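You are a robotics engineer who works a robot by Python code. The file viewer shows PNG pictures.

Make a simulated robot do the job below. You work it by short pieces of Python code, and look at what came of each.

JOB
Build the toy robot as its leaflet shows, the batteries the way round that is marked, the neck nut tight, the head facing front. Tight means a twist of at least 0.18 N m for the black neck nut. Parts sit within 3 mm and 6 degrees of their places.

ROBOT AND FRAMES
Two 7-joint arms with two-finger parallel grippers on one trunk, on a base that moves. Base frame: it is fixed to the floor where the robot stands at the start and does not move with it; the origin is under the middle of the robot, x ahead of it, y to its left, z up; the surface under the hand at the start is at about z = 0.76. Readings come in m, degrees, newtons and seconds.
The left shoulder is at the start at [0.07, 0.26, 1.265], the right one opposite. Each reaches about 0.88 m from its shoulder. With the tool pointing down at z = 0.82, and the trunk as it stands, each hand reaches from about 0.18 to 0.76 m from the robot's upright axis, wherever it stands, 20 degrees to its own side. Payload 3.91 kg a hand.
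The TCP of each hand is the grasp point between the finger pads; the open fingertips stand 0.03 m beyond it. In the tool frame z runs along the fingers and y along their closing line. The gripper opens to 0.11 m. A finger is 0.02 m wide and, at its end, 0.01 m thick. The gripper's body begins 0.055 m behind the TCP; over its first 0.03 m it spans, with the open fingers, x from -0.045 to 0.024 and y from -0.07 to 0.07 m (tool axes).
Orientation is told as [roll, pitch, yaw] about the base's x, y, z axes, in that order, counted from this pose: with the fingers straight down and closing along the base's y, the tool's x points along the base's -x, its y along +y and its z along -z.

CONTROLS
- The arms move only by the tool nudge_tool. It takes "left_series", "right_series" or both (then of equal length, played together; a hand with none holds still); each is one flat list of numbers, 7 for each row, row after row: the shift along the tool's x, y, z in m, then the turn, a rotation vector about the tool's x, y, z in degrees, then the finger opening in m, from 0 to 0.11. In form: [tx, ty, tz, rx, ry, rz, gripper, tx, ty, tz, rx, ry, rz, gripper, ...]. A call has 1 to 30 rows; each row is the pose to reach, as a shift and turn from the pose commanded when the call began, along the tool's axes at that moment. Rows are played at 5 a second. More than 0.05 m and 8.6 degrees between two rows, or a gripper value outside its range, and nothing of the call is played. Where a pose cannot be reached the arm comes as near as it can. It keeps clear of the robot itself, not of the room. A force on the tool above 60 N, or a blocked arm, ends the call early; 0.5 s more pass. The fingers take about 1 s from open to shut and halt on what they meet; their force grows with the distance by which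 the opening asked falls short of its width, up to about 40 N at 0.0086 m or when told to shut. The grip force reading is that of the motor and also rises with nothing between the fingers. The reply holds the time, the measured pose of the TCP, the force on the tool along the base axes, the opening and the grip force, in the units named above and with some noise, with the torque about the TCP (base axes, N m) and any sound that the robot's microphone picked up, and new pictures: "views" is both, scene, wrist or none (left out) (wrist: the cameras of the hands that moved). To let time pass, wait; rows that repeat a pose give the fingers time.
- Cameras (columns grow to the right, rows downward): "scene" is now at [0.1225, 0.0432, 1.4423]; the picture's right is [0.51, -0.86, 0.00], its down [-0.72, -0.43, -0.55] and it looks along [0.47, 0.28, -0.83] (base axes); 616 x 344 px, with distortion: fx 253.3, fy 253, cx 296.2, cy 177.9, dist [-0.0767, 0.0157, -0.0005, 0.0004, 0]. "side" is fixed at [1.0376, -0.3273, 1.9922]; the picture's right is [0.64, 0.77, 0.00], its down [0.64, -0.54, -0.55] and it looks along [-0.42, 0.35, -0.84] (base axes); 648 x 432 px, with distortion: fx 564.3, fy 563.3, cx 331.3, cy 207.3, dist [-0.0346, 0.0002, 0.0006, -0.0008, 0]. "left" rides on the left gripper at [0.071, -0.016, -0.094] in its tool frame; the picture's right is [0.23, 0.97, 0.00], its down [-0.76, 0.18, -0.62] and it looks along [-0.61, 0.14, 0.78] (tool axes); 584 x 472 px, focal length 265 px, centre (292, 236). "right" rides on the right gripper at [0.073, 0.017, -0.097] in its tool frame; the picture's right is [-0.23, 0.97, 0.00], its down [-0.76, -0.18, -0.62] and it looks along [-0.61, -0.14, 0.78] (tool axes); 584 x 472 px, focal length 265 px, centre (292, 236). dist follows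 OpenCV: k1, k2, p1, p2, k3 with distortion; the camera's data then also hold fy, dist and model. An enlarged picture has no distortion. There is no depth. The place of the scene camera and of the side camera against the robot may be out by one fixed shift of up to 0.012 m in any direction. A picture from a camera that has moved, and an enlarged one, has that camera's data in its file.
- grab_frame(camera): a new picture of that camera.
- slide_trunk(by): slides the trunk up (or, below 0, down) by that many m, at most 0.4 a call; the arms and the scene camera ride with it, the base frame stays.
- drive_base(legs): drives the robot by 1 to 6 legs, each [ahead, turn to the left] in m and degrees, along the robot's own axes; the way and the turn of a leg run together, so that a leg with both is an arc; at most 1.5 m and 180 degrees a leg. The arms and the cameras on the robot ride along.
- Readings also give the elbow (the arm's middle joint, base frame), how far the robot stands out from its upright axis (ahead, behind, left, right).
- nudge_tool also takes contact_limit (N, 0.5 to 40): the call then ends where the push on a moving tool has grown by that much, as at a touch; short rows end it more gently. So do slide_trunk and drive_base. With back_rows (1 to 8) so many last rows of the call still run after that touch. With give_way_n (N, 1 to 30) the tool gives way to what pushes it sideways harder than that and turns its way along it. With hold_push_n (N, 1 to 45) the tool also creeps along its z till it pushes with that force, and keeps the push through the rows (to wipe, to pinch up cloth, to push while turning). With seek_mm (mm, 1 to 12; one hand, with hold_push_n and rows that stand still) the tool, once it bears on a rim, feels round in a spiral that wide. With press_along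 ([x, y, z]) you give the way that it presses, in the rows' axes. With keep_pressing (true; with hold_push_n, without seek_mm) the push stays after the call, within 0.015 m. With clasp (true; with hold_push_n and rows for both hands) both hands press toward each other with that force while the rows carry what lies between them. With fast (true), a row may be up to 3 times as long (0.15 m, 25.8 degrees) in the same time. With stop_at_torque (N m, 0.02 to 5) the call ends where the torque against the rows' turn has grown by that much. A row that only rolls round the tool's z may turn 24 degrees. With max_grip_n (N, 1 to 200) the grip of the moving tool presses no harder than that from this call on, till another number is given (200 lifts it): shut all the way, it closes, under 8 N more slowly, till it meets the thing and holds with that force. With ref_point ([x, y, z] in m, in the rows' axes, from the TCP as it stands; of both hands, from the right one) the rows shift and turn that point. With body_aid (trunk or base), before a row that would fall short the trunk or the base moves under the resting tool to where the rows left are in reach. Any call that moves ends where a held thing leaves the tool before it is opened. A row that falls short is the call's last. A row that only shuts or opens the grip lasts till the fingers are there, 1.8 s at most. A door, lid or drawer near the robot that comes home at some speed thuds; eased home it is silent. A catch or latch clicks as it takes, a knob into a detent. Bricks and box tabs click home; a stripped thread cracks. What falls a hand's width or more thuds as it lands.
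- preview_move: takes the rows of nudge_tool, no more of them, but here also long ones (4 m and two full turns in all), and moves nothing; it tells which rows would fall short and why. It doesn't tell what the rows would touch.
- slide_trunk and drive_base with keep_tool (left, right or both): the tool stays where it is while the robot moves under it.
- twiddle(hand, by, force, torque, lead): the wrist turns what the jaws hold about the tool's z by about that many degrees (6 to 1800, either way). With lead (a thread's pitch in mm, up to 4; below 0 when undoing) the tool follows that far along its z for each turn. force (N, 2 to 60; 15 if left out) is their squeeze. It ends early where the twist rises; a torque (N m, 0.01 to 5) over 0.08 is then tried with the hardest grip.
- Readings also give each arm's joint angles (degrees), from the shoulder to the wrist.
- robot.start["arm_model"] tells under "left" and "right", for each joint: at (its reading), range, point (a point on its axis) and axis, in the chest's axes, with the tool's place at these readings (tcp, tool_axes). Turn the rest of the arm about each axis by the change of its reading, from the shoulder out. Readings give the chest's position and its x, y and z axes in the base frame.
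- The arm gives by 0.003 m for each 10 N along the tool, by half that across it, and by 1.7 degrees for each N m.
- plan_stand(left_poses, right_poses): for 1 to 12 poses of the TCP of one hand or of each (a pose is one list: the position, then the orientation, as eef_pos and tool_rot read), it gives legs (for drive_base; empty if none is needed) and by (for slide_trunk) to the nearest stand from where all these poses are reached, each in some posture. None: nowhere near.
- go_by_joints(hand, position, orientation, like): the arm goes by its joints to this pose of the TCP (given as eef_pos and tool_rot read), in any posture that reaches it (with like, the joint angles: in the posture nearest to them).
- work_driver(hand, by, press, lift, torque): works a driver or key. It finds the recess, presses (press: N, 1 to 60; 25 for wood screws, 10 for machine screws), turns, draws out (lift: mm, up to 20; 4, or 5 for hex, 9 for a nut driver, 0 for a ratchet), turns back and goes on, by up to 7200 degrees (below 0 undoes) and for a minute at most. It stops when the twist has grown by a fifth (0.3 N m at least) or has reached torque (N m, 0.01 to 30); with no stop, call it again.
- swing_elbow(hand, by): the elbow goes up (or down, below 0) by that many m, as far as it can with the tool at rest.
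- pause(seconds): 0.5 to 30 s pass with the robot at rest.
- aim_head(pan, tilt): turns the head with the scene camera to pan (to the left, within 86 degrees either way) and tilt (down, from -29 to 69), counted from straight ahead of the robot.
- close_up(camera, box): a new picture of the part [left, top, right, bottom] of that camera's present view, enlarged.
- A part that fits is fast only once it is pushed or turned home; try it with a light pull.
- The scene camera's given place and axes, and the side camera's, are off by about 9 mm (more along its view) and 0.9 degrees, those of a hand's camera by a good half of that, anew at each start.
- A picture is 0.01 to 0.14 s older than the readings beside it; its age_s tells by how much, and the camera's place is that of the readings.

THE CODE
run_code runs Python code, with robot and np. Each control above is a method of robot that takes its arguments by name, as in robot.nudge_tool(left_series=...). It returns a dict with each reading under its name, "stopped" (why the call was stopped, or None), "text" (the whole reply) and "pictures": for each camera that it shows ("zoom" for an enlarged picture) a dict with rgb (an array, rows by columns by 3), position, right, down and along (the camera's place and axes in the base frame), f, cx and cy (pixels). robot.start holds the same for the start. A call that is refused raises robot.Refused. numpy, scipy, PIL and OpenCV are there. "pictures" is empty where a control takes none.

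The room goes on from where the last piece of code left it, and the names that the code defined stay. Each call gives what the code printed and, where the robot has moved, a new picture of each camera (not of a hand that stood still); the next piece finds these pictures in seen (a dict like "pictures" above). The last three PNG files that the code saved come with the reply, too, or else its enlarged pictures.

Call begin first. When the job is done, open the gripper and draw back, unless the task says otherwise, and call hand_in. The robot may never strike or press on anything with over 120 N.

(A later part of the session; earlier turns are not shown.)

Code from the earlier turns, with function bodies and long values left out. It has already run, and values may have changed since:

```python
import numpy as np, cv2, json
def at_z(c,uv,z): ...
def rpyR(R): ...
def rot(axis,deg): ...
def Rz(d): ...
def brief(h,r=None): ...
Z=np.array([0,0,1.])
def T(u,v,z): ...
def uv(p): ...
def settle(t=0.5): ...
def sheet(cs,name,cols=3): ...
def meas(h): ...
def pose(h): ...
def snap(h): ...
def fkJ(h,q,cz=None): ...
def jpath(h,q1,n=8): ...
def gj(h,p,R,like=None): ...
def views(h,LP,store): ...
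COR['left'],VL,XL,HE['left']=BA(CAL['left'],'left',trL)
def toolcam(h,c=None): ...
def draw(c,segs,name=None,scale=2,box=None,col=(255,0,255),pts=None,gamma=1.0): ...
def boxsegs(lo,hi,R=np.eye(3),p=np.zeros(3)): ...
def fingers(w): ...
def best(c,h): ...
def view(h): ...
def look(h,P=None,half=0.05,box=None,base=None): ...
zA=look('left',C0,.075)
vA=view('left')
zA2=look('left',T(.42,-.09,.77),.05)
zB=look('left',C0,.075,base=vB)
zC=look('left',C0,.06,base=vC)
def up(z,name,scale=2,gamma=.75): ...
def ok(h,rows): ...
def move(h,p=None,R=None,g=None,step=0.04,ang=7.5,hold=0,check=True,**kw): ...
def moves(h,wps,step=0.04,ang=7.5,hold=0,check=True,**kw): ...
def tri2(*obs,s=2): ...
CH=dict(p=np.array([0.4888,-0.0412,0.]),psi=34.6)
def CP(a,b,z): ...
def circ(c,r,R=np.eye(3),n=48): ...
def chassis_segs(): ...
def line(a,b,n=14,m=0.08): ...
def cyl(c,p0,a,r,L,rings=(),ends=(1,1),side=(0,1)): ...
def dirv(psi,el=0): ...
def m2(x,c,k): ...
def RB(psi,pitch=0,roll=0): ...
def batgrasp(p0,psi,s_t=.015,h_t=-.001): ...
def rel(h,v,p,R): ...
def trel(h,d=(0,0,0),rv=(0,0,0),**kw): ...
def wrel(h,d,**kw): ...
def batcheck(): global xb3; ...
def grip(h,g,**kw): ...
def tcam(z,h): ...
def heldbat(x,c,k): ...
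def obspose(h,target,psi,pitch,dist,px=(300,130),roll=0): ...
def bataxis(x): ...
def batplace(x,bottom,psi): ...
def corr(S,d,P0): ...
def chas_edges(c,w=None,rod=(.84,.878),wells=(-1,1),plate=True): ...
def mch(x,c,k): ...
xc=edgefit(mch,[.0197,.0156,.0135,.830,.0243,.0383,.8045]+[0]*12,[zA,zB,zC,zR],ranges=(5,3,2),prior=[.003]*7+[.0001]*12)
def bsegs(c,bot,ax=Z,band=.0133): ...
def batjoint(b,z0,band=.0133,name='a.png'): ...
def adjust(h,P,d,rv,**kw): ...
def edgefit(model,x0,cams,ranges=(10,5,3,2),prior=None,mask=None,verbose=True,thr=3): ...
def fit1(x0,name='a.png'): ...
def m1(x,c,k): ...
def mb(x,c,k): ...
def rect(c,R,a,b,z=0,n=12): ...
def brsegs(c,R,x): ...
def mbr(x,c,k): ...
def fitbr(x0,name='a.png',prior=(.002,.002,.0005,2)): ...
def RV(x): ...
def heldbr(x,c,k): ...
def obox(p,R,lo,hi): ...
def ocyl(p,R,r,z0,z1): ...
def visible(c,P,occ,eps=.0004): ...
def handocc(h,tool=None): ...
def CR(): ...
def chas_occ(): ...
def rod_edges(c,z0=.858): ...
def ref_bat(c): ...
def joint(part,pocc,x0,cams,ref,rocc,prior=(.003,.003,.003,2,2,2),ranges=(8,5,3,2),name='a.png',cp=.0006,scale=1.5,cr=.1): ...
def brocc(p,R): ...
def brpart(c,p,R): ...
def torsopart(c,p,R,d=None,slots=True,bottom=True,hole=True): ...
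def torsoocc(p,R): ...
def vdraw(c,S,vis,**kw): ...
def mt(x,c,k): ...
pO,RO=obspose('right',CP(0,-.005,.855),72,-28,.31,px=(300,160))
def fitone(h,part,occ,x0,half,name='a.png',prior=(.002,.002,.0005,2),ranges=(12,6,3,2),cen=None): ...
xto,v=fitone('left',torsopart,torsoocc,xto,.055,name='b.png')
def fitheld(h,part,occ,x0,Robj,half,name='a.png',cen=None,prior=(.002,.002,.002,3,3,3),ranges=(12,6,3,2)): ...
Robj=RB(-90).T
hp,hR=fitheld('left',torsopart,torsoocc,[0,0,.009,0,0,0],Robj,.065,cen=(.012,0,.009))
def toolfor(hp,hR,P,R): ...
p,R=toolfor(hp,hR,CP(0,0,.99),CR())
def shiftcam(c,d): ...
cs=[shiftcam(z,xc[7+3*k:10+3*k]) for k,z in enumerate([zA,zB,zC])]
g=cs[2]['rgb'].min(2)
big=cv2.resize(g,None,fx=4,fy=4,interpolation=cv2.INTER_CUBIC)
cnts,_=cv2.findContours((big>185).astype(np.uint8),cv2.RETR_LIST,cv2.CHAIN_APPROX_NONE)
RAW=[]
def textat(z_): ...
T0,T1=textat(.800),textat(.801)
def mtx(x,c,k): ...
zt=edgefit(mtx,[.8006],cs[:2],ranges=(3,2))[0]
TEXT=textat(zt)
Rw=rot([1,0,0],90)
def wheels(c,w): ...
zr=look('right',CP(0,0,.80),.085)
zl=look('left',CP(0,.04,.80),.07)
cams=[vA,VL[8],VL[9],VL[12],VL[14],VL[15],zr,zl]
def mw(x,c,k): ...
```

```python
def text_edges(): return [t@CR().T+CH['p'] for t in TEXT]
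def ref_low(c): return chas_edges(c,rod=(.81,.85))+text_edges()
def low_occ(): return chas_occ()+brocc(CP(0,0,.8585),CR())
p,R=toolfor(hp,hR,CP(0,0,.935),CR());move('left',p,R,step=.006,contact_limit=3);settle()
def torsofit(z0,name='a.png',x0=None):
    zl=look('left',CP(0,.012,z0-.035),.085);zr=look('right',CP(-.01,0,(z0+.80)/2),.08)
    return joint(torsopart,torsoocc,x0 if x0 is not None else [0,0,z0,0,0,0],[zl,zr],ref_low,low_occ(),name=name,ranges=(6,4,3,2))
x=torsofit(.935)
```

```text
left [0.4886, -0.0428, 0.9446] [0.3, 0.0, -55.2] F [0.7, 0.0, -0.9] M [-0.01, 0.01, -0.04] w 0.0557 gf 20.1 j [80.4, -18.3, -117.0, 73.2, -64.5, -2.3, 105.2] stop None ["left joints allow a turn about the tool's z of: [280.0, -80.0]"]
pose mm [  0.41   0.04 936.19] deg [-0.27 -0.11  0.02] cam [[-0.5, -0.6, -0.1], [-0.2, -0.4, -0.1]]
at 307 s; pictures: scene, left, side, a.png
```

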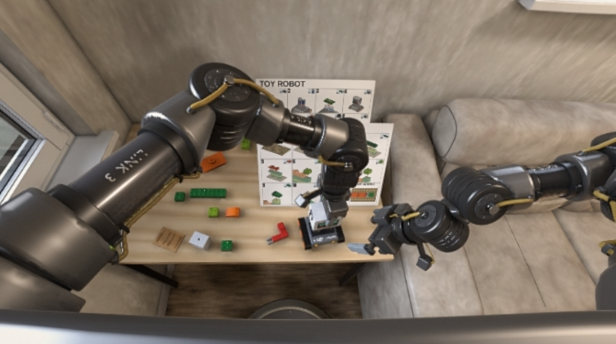

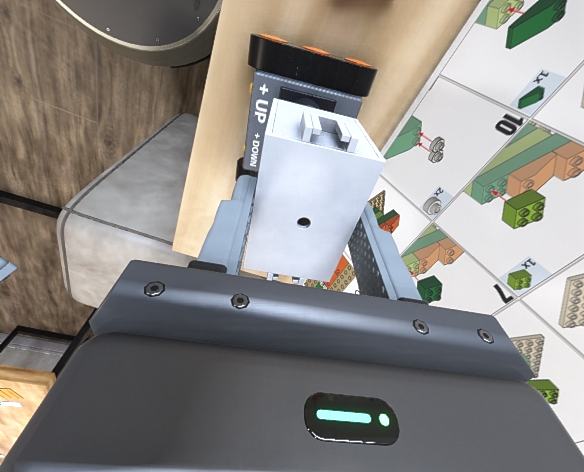

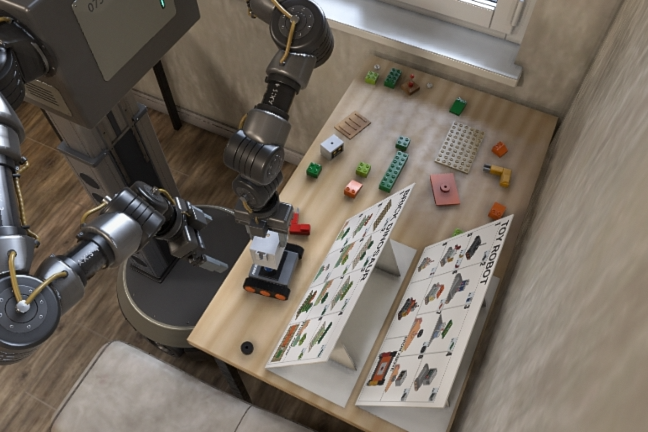

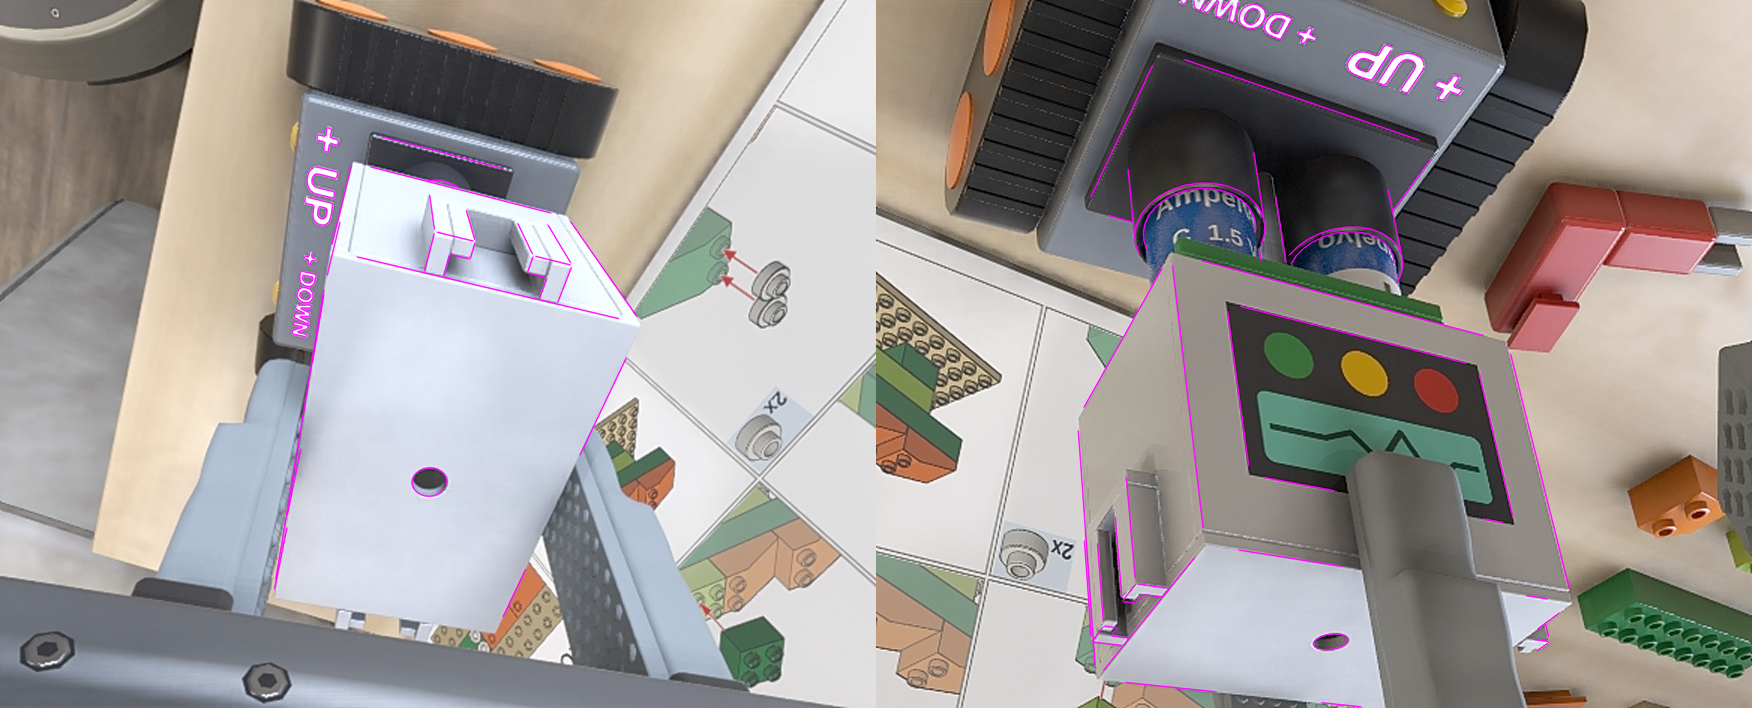

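```python
adjust('left',CP(*x[:3]),(-x[0],-x[1],.9125-x[2]),(0,0,0),step=.003,check=False,quiet=True,contact_limit=3);settle()
x=torsofit(.9125)
for it in range(3):
    if np.hypot(x[0],x[1])<.0005: break
    adjust('left',CP(*x[:3]),(-x[0],-x[1],0),(0,0,0),check=False,quiet=True);settle();x=torsofit(.9125)
if np.hypot(x[0],x[1])<.0009:
    r=wrel('left',(0,0,-.020),step=.0015,contact_limit=3,check=False,free=False);settle();brief('left')
    x=torsofit(meas('left')[0][2]-.0084,name='b.png')
```

```text
pose mm [ -0.16   0.44 913.6 ] deg [-0.21 -0.11  0.03] cam [[-0.1, -0.4, -0.4], [-0.2, -0.5, -0.2]]
left [0.4889, -0.042, 0.9011] [0.2, -0.1, -55.0] F [0.4, 0.8, -1.2] M [0.03, -0.01, -0.03] w 0.0557 gf 19.6 j [72.7, -18.3, -114.8, 65.3, -65.8, -7.5, 97.7] stop None ["left joints allow a turn about the tool's z of: [280.0, -90.0]"]
left [0.4886, -0.042, 0.9011] [0.2, -0.1, -55.1] F [0.07, -0.17, -0.9] M [-0.02, -0.01, 0.05] w 0.0557 gf 19.7 j [72.7, -18.2, -114.8, 65.4, -65.9, -7.5, 97.7] stop None []
pose mm [ -0.46  -0.14 892.72] deg [-0.18 -0.14 -0.01] cam [[0.2, -0.2, -0.1], [-0.2, -0.5, -0.2]]
at 313 s; pictures: scene, left, side, a.png, b.png
```

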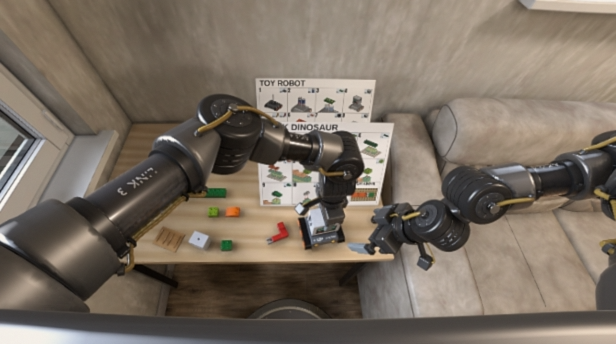

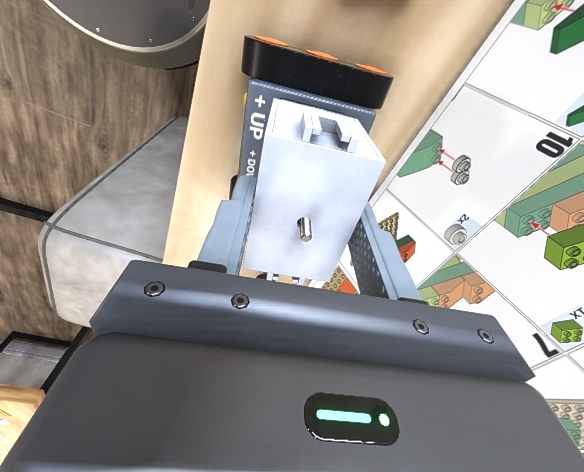

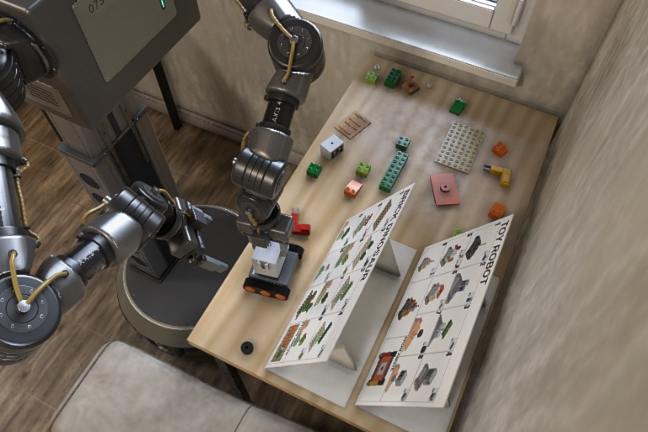

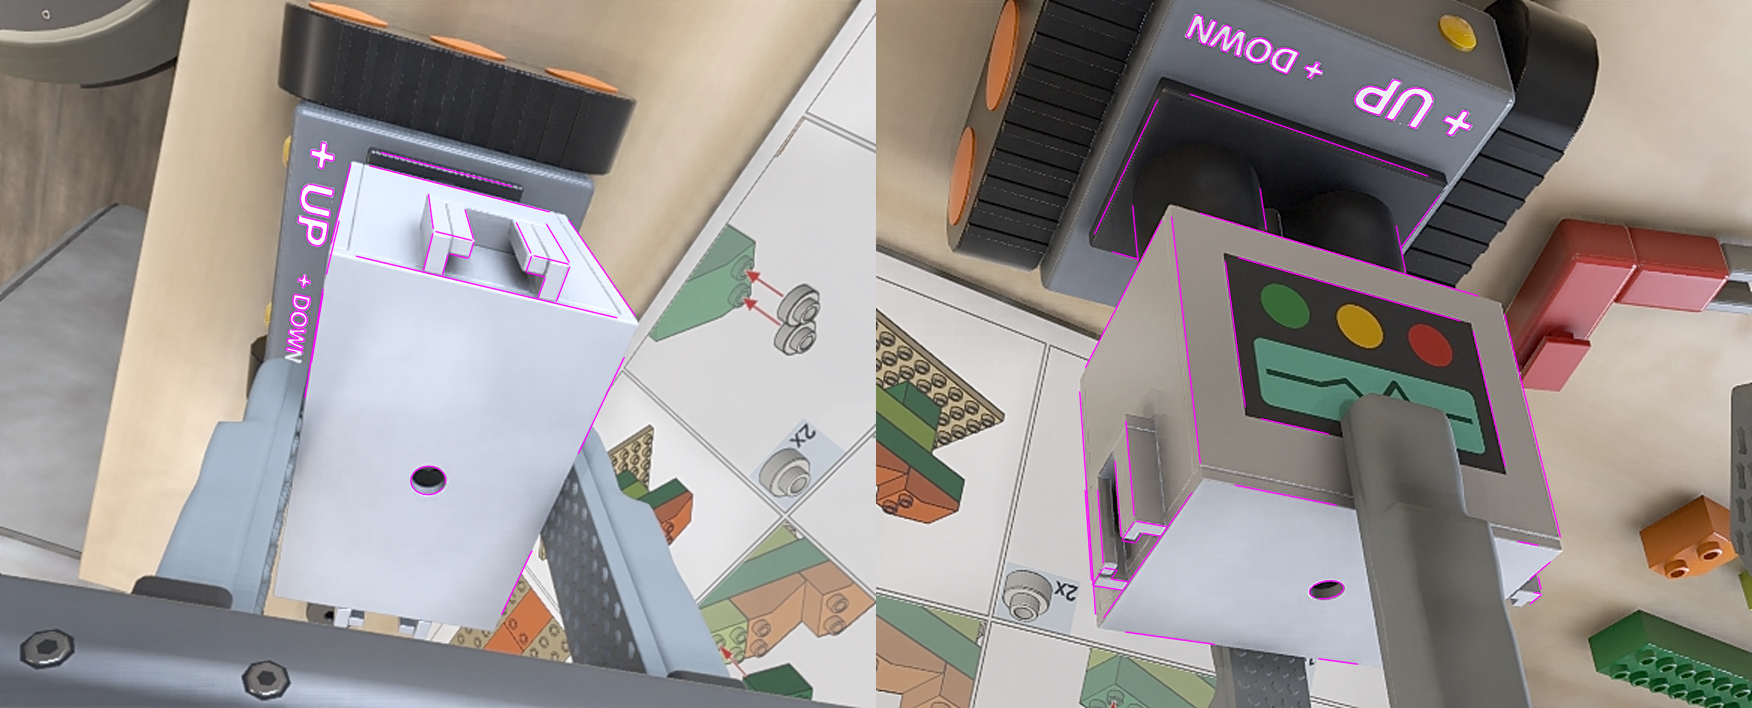

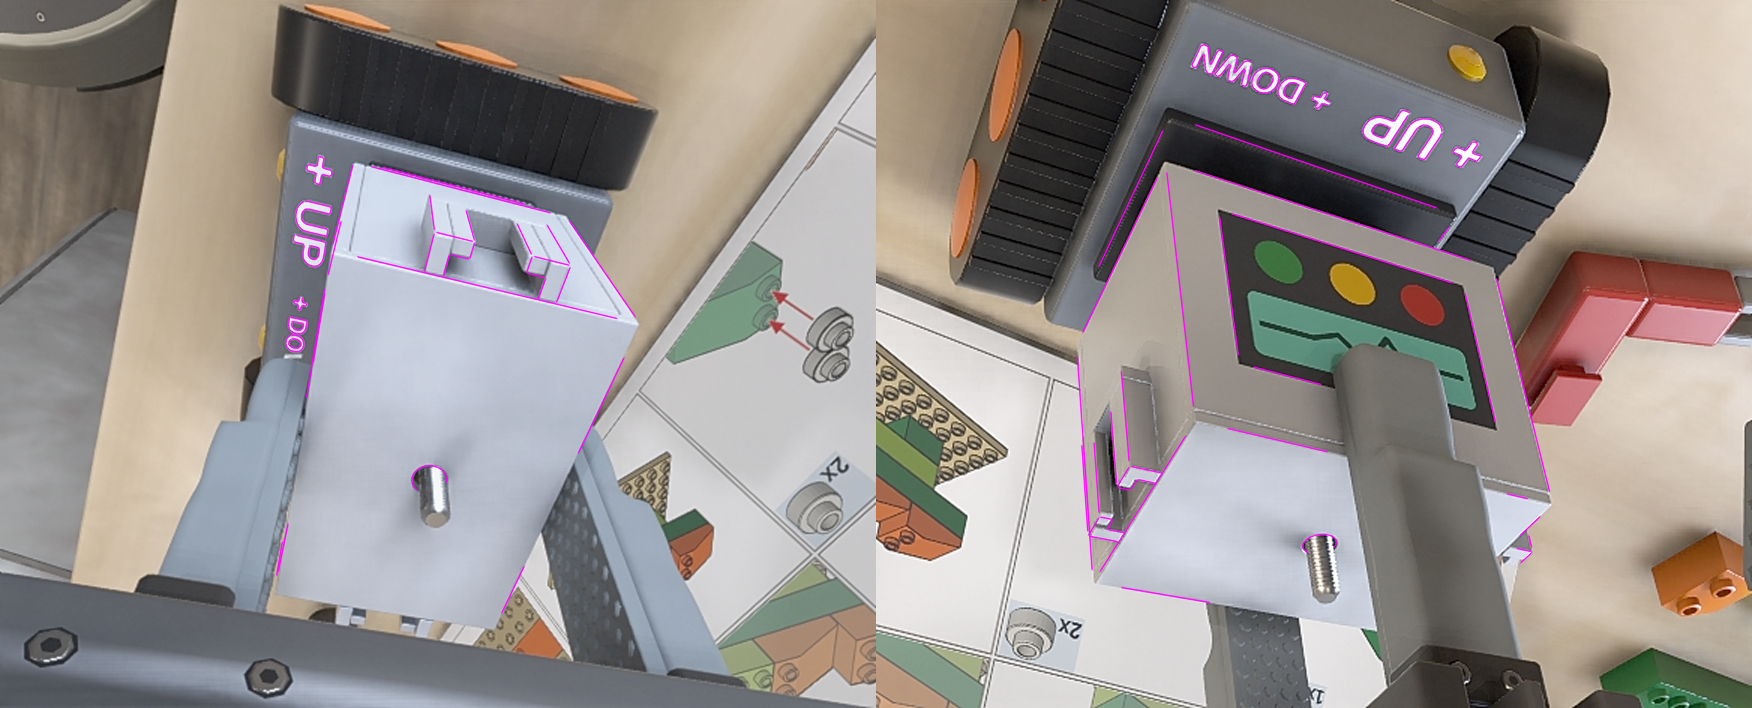

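```python
r=adjust('left',CP(*x[:3]),(-x[0],-x[1],-.005),(.15,.1,0),step=.002,check=False,quiet=True,free=False,contact_limit=3);settle()
x=torsofit(.8877,name=None)
r=adjust('left',CP(*x[:3]),(-x[0]*.8,-x[1]*.8,-.003),(0,0,0),step=.002,check=False,quiet=True,free=False,contact_limit=3)
r=wrel('left',(0,0,-.019),step=.0012,contact_limit=3,check=False,free=False);settle();brief('left')
x=torsofit(meas('left')[0][2]-.0084)
```

```text
pose mm [  0.25   0.68 887.83] deg [-0.19 -0.1   0.02] cam [[0.2, -0.7, -0.1], [-0.2, -0.5, -0.2]]
left [0.4902, -0.0415, 0.893] [0.4, -0.1, -55.2] F [-0.3, 0.0, -0.4] M [0.02, 0.02, 0.03] w 0.0557 gf 19.7 j [71.8, -18.6, -115.5, 63.6, -65.1, -7.5, 96.6] stop stopped in row 3 (left hand): the force on the tool changed by as much as was asked; the commanded pose now lies on the row's line, as far along as the tool got ["left joints allow a turn about the tool's z of: [280.0, -90.0]", "stopped in row 3 (left hand): the force on the tool changed by as much as was asked; the commanded pose now lies on the row's line, as far along as the tool got"]
left [0.4902, -0.0414, 0.893] [0.4, -0.1, -55.2] F [-0.24, 0.06, -0.72] M [0.02, 0.01, 0.03] w 0.0557 gf 19.8 j [71.8, -18.6, -115.5, 63.6, -65.1, -7.5, 96.6] stop None []
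pose mm [  0.44  -0.7  884.48] deg [-0.23 -0.21  0.03] cam [[0.9, -0.0, -0.2], [-0.1, -0.6, -0.2]]
at 316 s; pictures: scene, left, side, a.png
```

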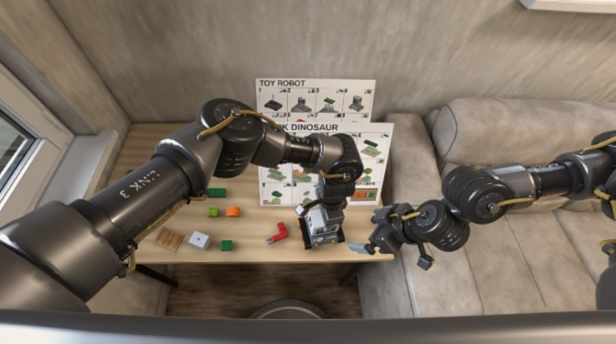

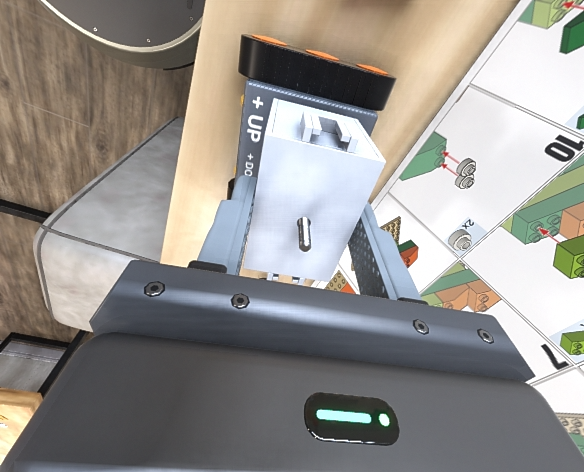

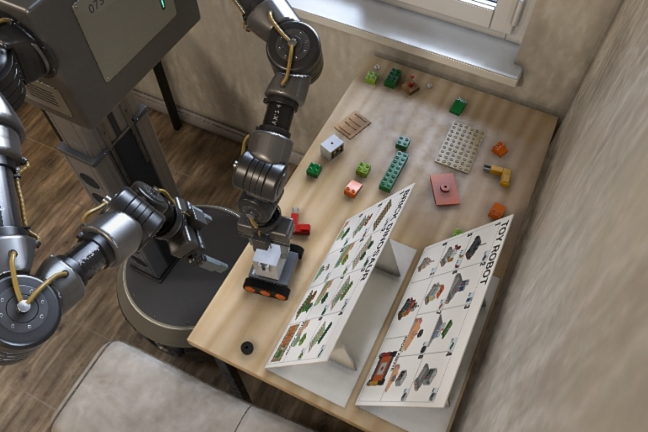

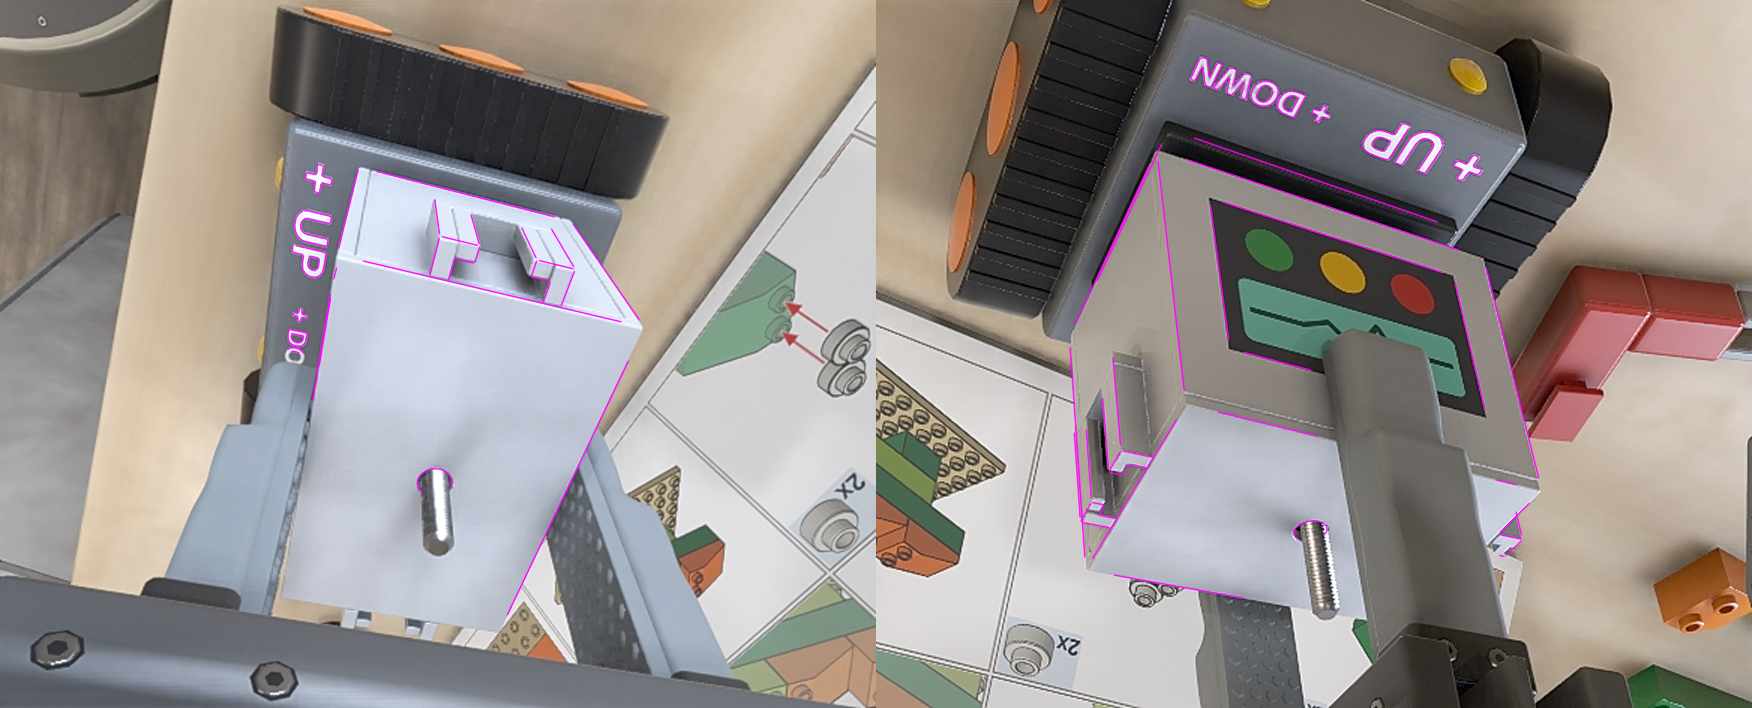

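```python
def servo(h,fit,x,tol=.0003,tgt=(0,0),n=6,gain=.6,dz=0):
    for it in range(n):
        e=np.array([tgt[0]-x[0],tgt[1]-x[1]])
        if np.hypot(*e)<tol: break
        g_=gain if np.hypot(*e)<.0015 else .85
        adjust(h,CP(*x[:3]),(e[0]*g_,e[1]*g_,dz if it==0 else 0),(0,0,0),check=False,quiet=True,free=False);settle();x=fit(x)
    return x
x=servo('left',lambda x:torsofit(x[2],name=None,x0=x),x,dz=.0005)
r=wrel('left',(0,0,-.019),step=.0012,contact_limit=3,check=False,free=False);settle();brief('left')
x=torsofit(meas('left')[0][2]-.0084)
```

```text
pose mm [  0.38  -0.72 884.49] deg [-0.21 -0.22  0.02] cam [[0.8, 0.1, 0.0], [-0.1, -0.6, -0.2]]
pose mm [ -0.28   0.23 884.11] deg [-0.22 -0.16  0.02] cam [[1.1, -0.3, 0.6], [-0.2, -0.5, -0.3]]
pose mm [ -0.28   0.16 884.14] deg [-0.19 -0.22  0.03] cam [[1.2, -0.3, 0.5], [-0.2, -0.5, -0.2]]
pose mm [ -0.13  -0.1  884.74] deg [-0.19 -0.18  0.02] cam [[0.8, 0.0, 0.3], [-0.1, -0.4, -0.3]]
left [0.489, -0.0418, 0.8781] [0.3, 0.0, -55.2] F [0.2, -0.7, 0.8] M [0.07, 0.03, 0.03] w 0.0557 gf 19.8 j [69.0, -18.7, -114.7, 60.1, -65.1, -9.0, 93.3] stop stopped in row 15 (left hand): the force on the tool changed by as much as was asked; the commanded pose now lies on the row's line, as far along as the tool got ["left joints allow a turn about the tool's z of: [280.0, -100.0]", "stopped in row 15 (left hand): the force on the tool changed by as much as was asked; the commanded pose now lies on the row's line, as far along as the tool got"]
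left [0.4883, -0.0418, 0.8781] [0.4, 0.0, -55.2] F [0.47, 0.32, 0.42] M [0.03, 0.02, 0.0] w 0.0557 gf 20.6 j [68.9, -18.7, -114.7, 60.4, -65.1, -9.3, 93.5] stop None []
pose mm [ -0.6    0.08 869.42] deg [-0.21 -0.19 -0.05] cam [[0.4, -0.6, 0.3], [-0.1, -0.4, -0.5]]
at 324 s; pictures: scene, left, side, a.png
```

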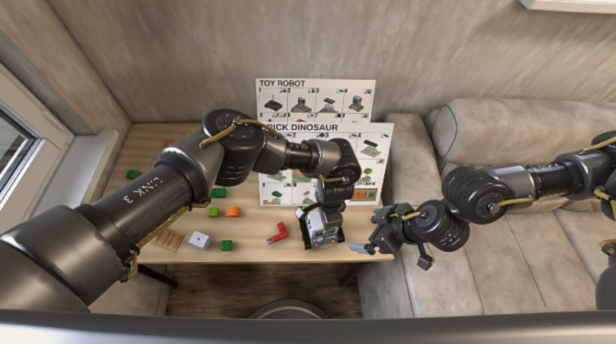

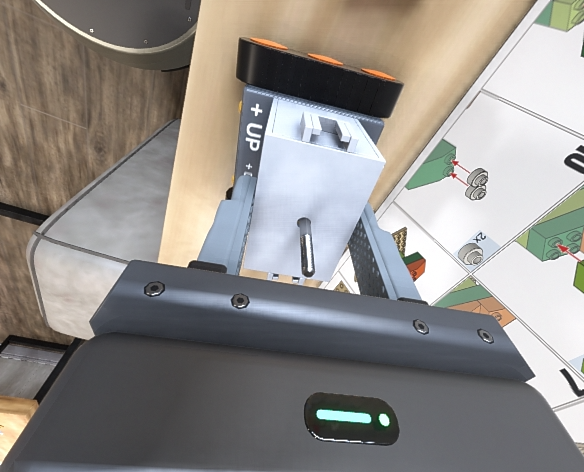

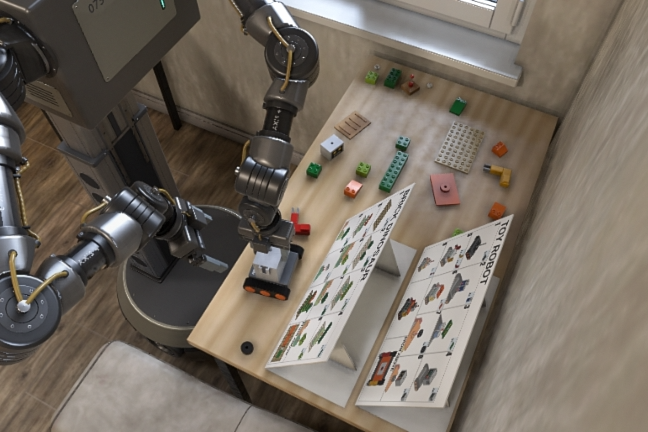

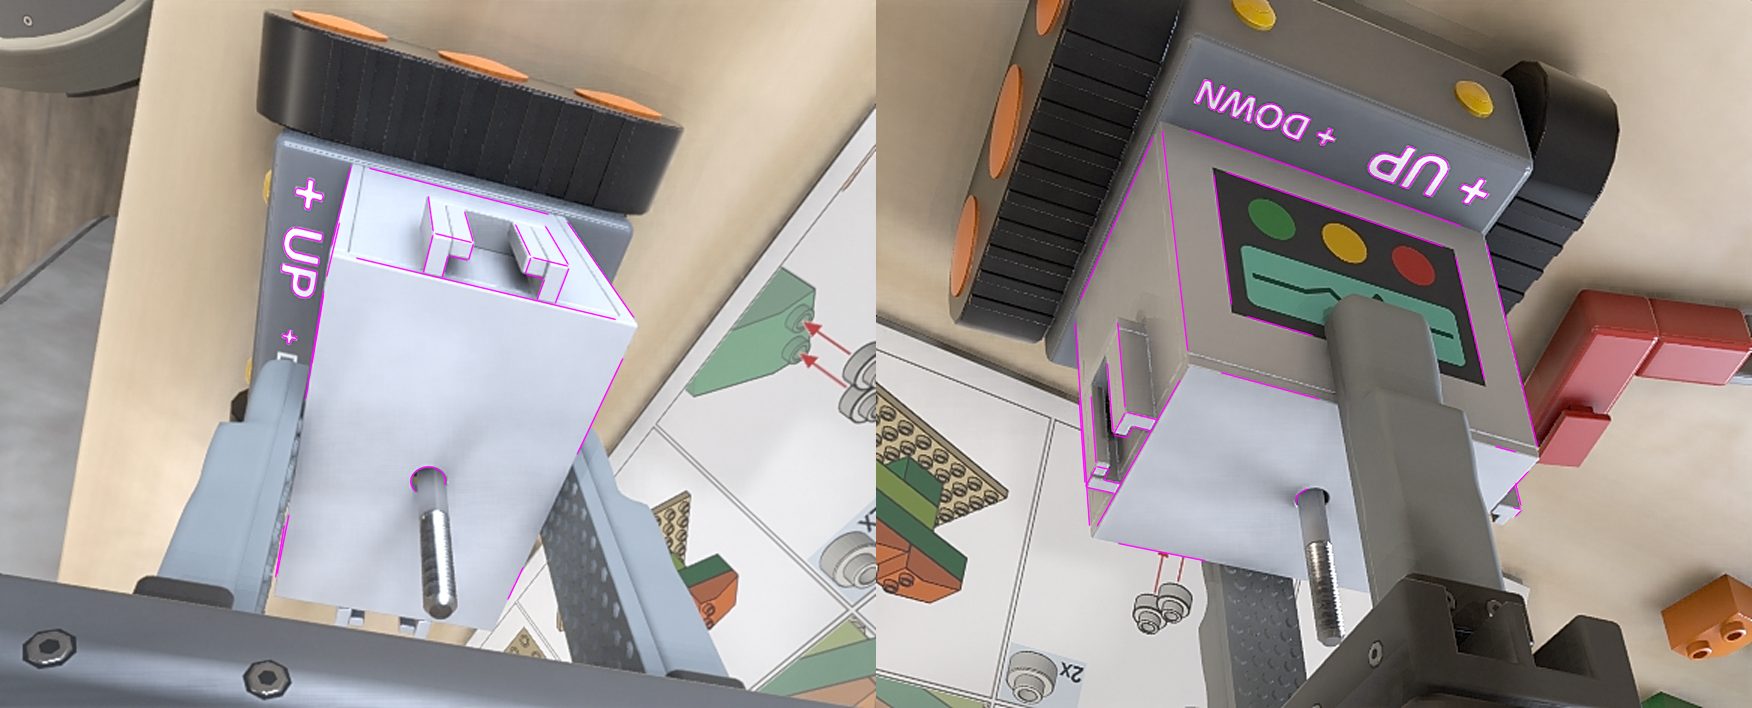

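```python
grip('left',.08,quiet=True);settle()
wrel('left',(0,0,.085),step=.012,contact_limit=5,check=False,quiet=True)
RA=T(.425,-.095,.772)
p1,R1=obspose('left',RA,-30,-25,.22,px=(300,130));print(uv(p1))
moves('left',[(T(.42,-.10,.97),RB(-45,-10),.11),(p1,R1)],step=.025,ang=6);settle()
v1=view('left');z1=look('left',RA,.045,base=v1)
z2=look('right',RA,.045)
up(z1,'a.png');up(z2,'b.png');
```

```text
[ 0.4136 -0.0708  0.8736]
left [0.4037, 0.1092, 0.873] [0.0, -25.0, -29.7] F [0.8, 0.7, -0.2] M [0.01, -0.01, 0.01] w 0.1098 gf 0.2 j [59.3, 26.2, -108.1, 106.5, -35.2, -41.8, 95.1] stop None ["left joints allow a turn about the tool's z of: [280.0, -140.0]"]
at 333 s; pictures: scene, left, side, a.png, b.png
```

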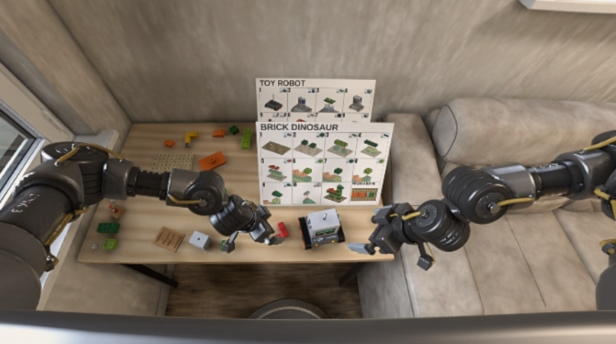

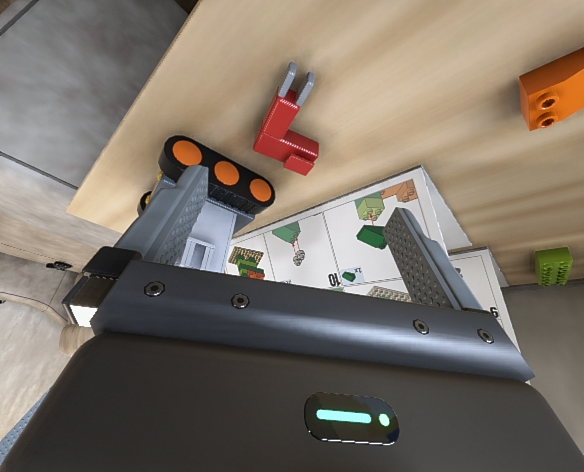

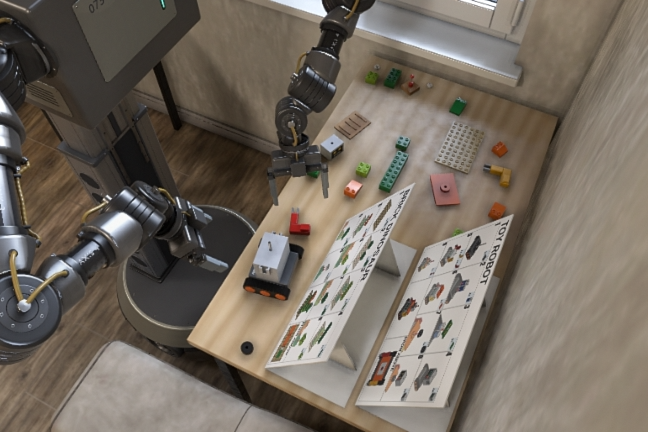

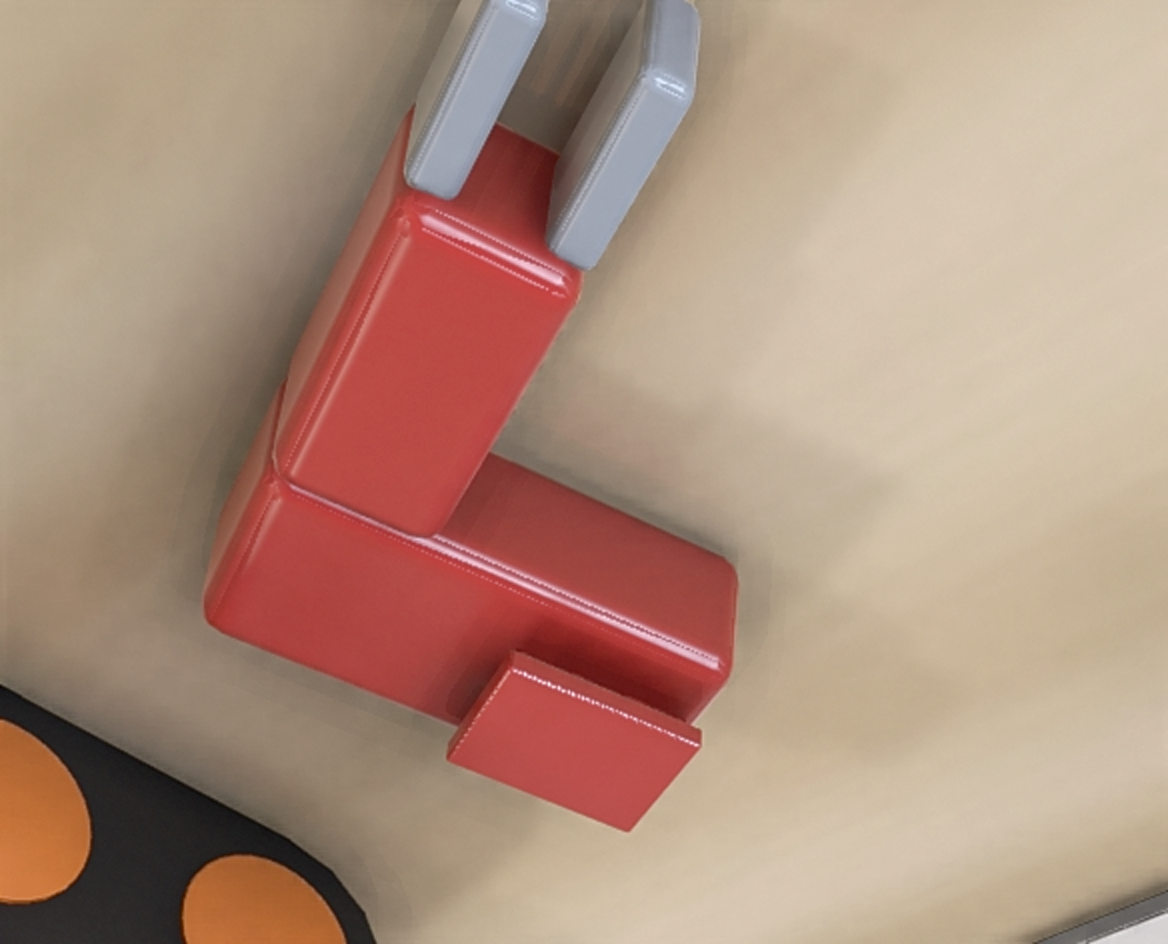

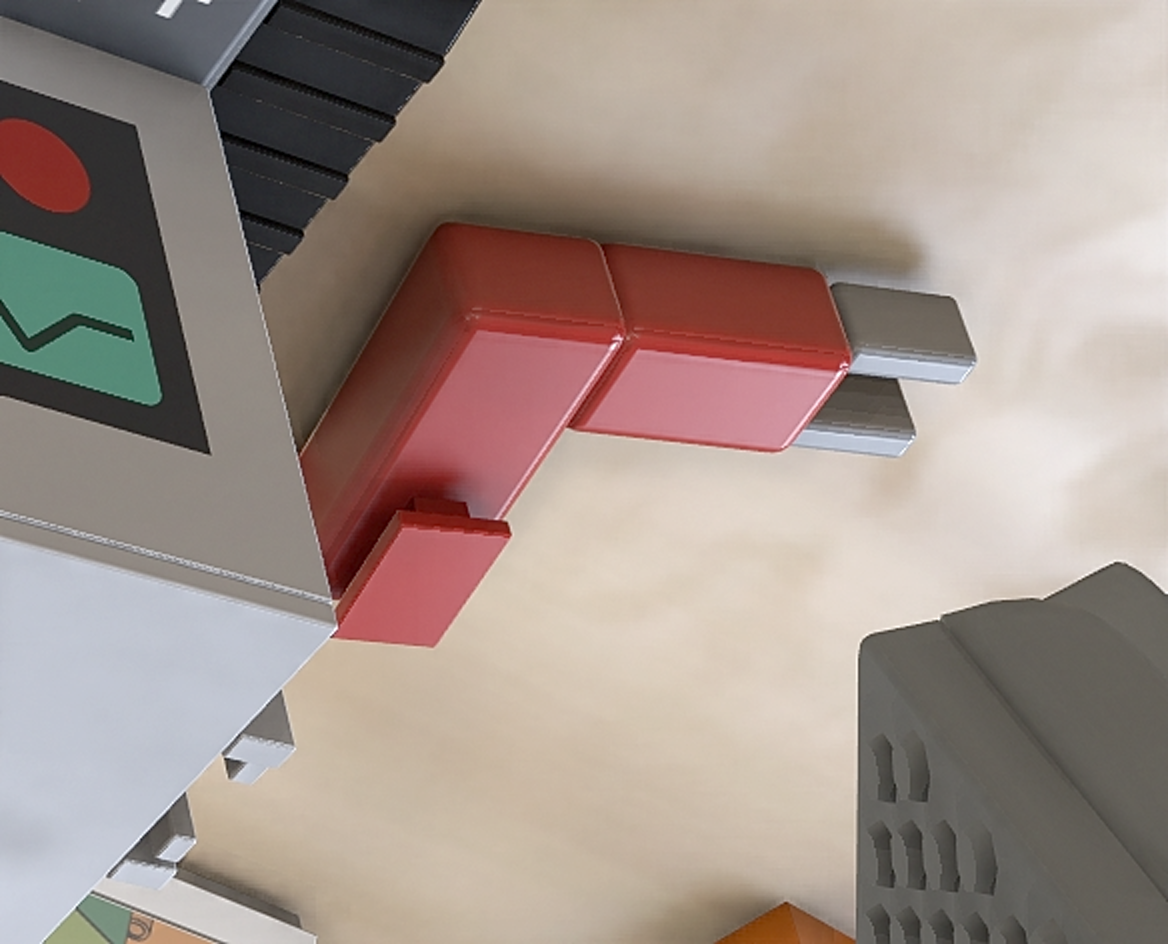

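```python
AP={}
for k,pts in [('fl',[(621,717),(512,668),(511,537)]),('ft',[(822,704),(701,744),(433,647)]),('bt',[(820,867),(629,832),None]),('bl',[(626,876),(447,760),(398,525)]),('fl2',[None,(514,652),(510,522)]),
   ('claw',[(466,70),(667,88),(905,452)]),('elb',[(395,890),(213,615),(472,322)]),('wrist',[(340,325),(405,215),(845,367)])]:
    AP[k],e=tri2(*zip((zA2,z1,z2),pts));print(k,AP[k],e)
d=AP['ft']-AP['fl']+AP['bt']-AP['bl'];phi=np.degrees(np.arctan2(d[1],d[0]));org=(AP['ft']+AP['bt'])/2;print(phi,org,uv(org))
def lyingR(phi,s_):
    z_=dirv(phi);b=-Z*s_;return np.c_[np.cross(b,z_),b,z_]
for k in AP: print(k,np.round(lyingR(phi,1).T@(AP[k]-org)*1000,1))
```

```text
fl [0.4359 0.0826 0.7847] [0.0005 0.0006 0.0004]
ft [0.4507 0.0981 0.7844] [0.0005 0.0004 0.0003]
bt [0.4619 0.0873 0.7854] [0. 0.]
bl [0.4474 0.0715 0.7844] [0.0005 0.0005 0.0003]
fl2 [0.4359 0.0822 0.7827] [0.0005 0.0005]
claw [0.3886 0.1102 0.7751] [0.0005 0.0005 0.0002]
elb [0.4303 0.0509 0.7768] [0.0003 0.0002 0.0001]
wrist [0.3924 0.0871 0.7769] [0.0008 0.0006 0.0004]
46.890224165605005 [0.4563 0.0927 0.7849] [ 0.4532 -0.107   0.7849]
fl [ -8.    0.2 -21.4]
ft [-7.7  0.5  0.1]
bt [ 7.7 -0.5 -0.1]
bl [  8.    0.4 -21.6]
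fl2 [ -7.8   2.2 -21.6]
claw [-61.4   9.7 -33.5]
elb [  9.6   8.1 -48.3]
wrist [-42.8   8.  -47.8]
at 333 s; pictures: none, as the robot has not moved
```

```python
def rbox(c,p,R,lo,hi,r,sharp=False,dens=.003,ns=None):
    lo=np.array(lo,float);hi=np.array(hi,float);cam=R.T@(c['position']-p);S=[]
    for ax in range(3):
        o=[i for i in range(3) if i!=ax]
        for s0 in(-1,1):
            for s1 in(-1,1):
                A=np.zeros(3);A[o[0]]=(hi if s0>0 else lo)[o[0]]-s0*r;A[o[1]]=(hi if s1>0 else lo)[o[1]]-s1*r;B=A.copy();A[ax]=lo[ax]+r;B[ax]=hi[ax]-r
                if not sharp:
                    w=cam-(A+B)/2;n=np.zeros(3);n[o[0]]=-w[o[1]];n[o[1]]=w[o[0]];n/=np.linalg.norm(n)
                    if n[o[0]]*s0+n[o[1]]*s1<0: n=-n
                    if n[o[0]]*s0>=0 and n[o[1]]*s1>=0: A=A+n*r;B=B+n*r
                S.append(line(p+R@A,p+R@B,ns[ax],.06))
    return S
AD=dict(ka=.0079,kt=.0025,kl=.0215,na=.0043,b0=.007,b1=.025,ua=.011,zt=0.0,zb=-.050,fa=-.045,fz=-.032,ca=-.063,cb=.003,ct=.0045)
def armboxes(s_,d=None):
    d=d or AD;B=[((-d['ka'],0,-d['kl']),(d['ka'],d['kt'],0),0,(6,3,8)),((-d['na'],d['kt'],-d['kl']),(d['na'],d['b0'],0),0,(4,3,8)),
      ((-d['ua'],d['b0'],d['zb']),(d['ua'],d['b1'],d['zt']),.002,(8,6,16)),((d['fa'],d['b0'],d['zb']),(-d['ua'],d['b1'],d['fz']),.002,(12,6,6)),
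      ((d['ca'],d['b0']+d['cb'],d['zb']),(d['fa'],d['b1']-d['cb'],d['zb']+d['ct']),.001,(7,5,2)),((d['ca'],d['b0']+d['cb'],d['fz']-d['ct']),(d['fa'],d['b1']-d['cb'],d['fz']),.001,(7,5,2))]
    if s_<0: B=[((l[0],-h[1],l[2]),(h[0],-l[1],h[2]),r,n) for l,h,r,n in B]
    return B
def mkarm(s_):
    def part(c,p,R,d=None): return [e for l,h,r,n in armboxes(s_,d) for e in rbox(c,p,R,l,h,r,sharp=r==0,ns=n)]
    def occ(p,R):
        o=[]
        for l,h,r,n in armboxes(s_):
            l=np.array(l);h=np.array(h)
            if r==0: o.append(obox(p,R,l,h))
            else:
                for ax in range(3):
                    m_=np.full(3,r*.75);m_[ax]=0;o.append(obox(p,R,l+m_,h-m_))
        return o
    return part,occ
redpart,redocc=mkarm(1);yelpart,yelocc=mkarm(-1)
AK=list(AD);cams=[zA2,z1,z2]
def ma(x,c,k): return corr(redpart(c,x[:3],lyingR(x[3],1),dict(zip(AK,x[4:]))),x[4+len(AK)+3*k:7+len(AK)+3*k],0)
x0=np.r_[org,phi,[AD[k] for k in AK],np.zeros(9)]
for it in range(2):
    vis=[visible(c,np.concatenate(ma(x0,c,k)),redocc(x0[:3],lyingR(x0[3],1))+(torsoocc(CP(0,0,.8694),CR()) if k==2 else []),eps=.0002) for k,c in enumerate(cams)]
    x0=edgefit(ma,x0,cams,ranges=(9,5,3,2),prior=[.002]*3+[2]+[.001]*len(AK)+[.0001]*9,mask=lambda k,q,P:vis[k],verbose=False);AD=dict(zip(AK,x0[4:]));xa=x0.copy();x0[4+len(AK):]=0
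print(xa[:4],{k:round(float(v)*1000,2) for k,v in AD.items()},xa[-9:])
sheet([vdraw(c,ma(xa,c,k),vis[k],scale=1.5,gamma=.8) for k,c in enumerate(cams)],'a.png',2)
xr=xa[:4].copy()
```

```text
[ 0.4575  0.0934  0.7848 46.2061] {'ka': 7.91, 'kt': 2.41, 'kl': 22.96, 'na': 3.02, 'b0': 7.32, 'b1': 23.98, 'ua': 11.38, 'zt': 0.54, 'zb': -50.94, 'fa': -43.37, 'fz': -33.44, 'ca': -62.14, 'cb': 2.23, 'ct': 4.48} [-0.      0.0001 -0.      0.0002  0.      0.0002 -0.0002 -0.0001 -0.0002]
at 333 s; pictures: a.png
```

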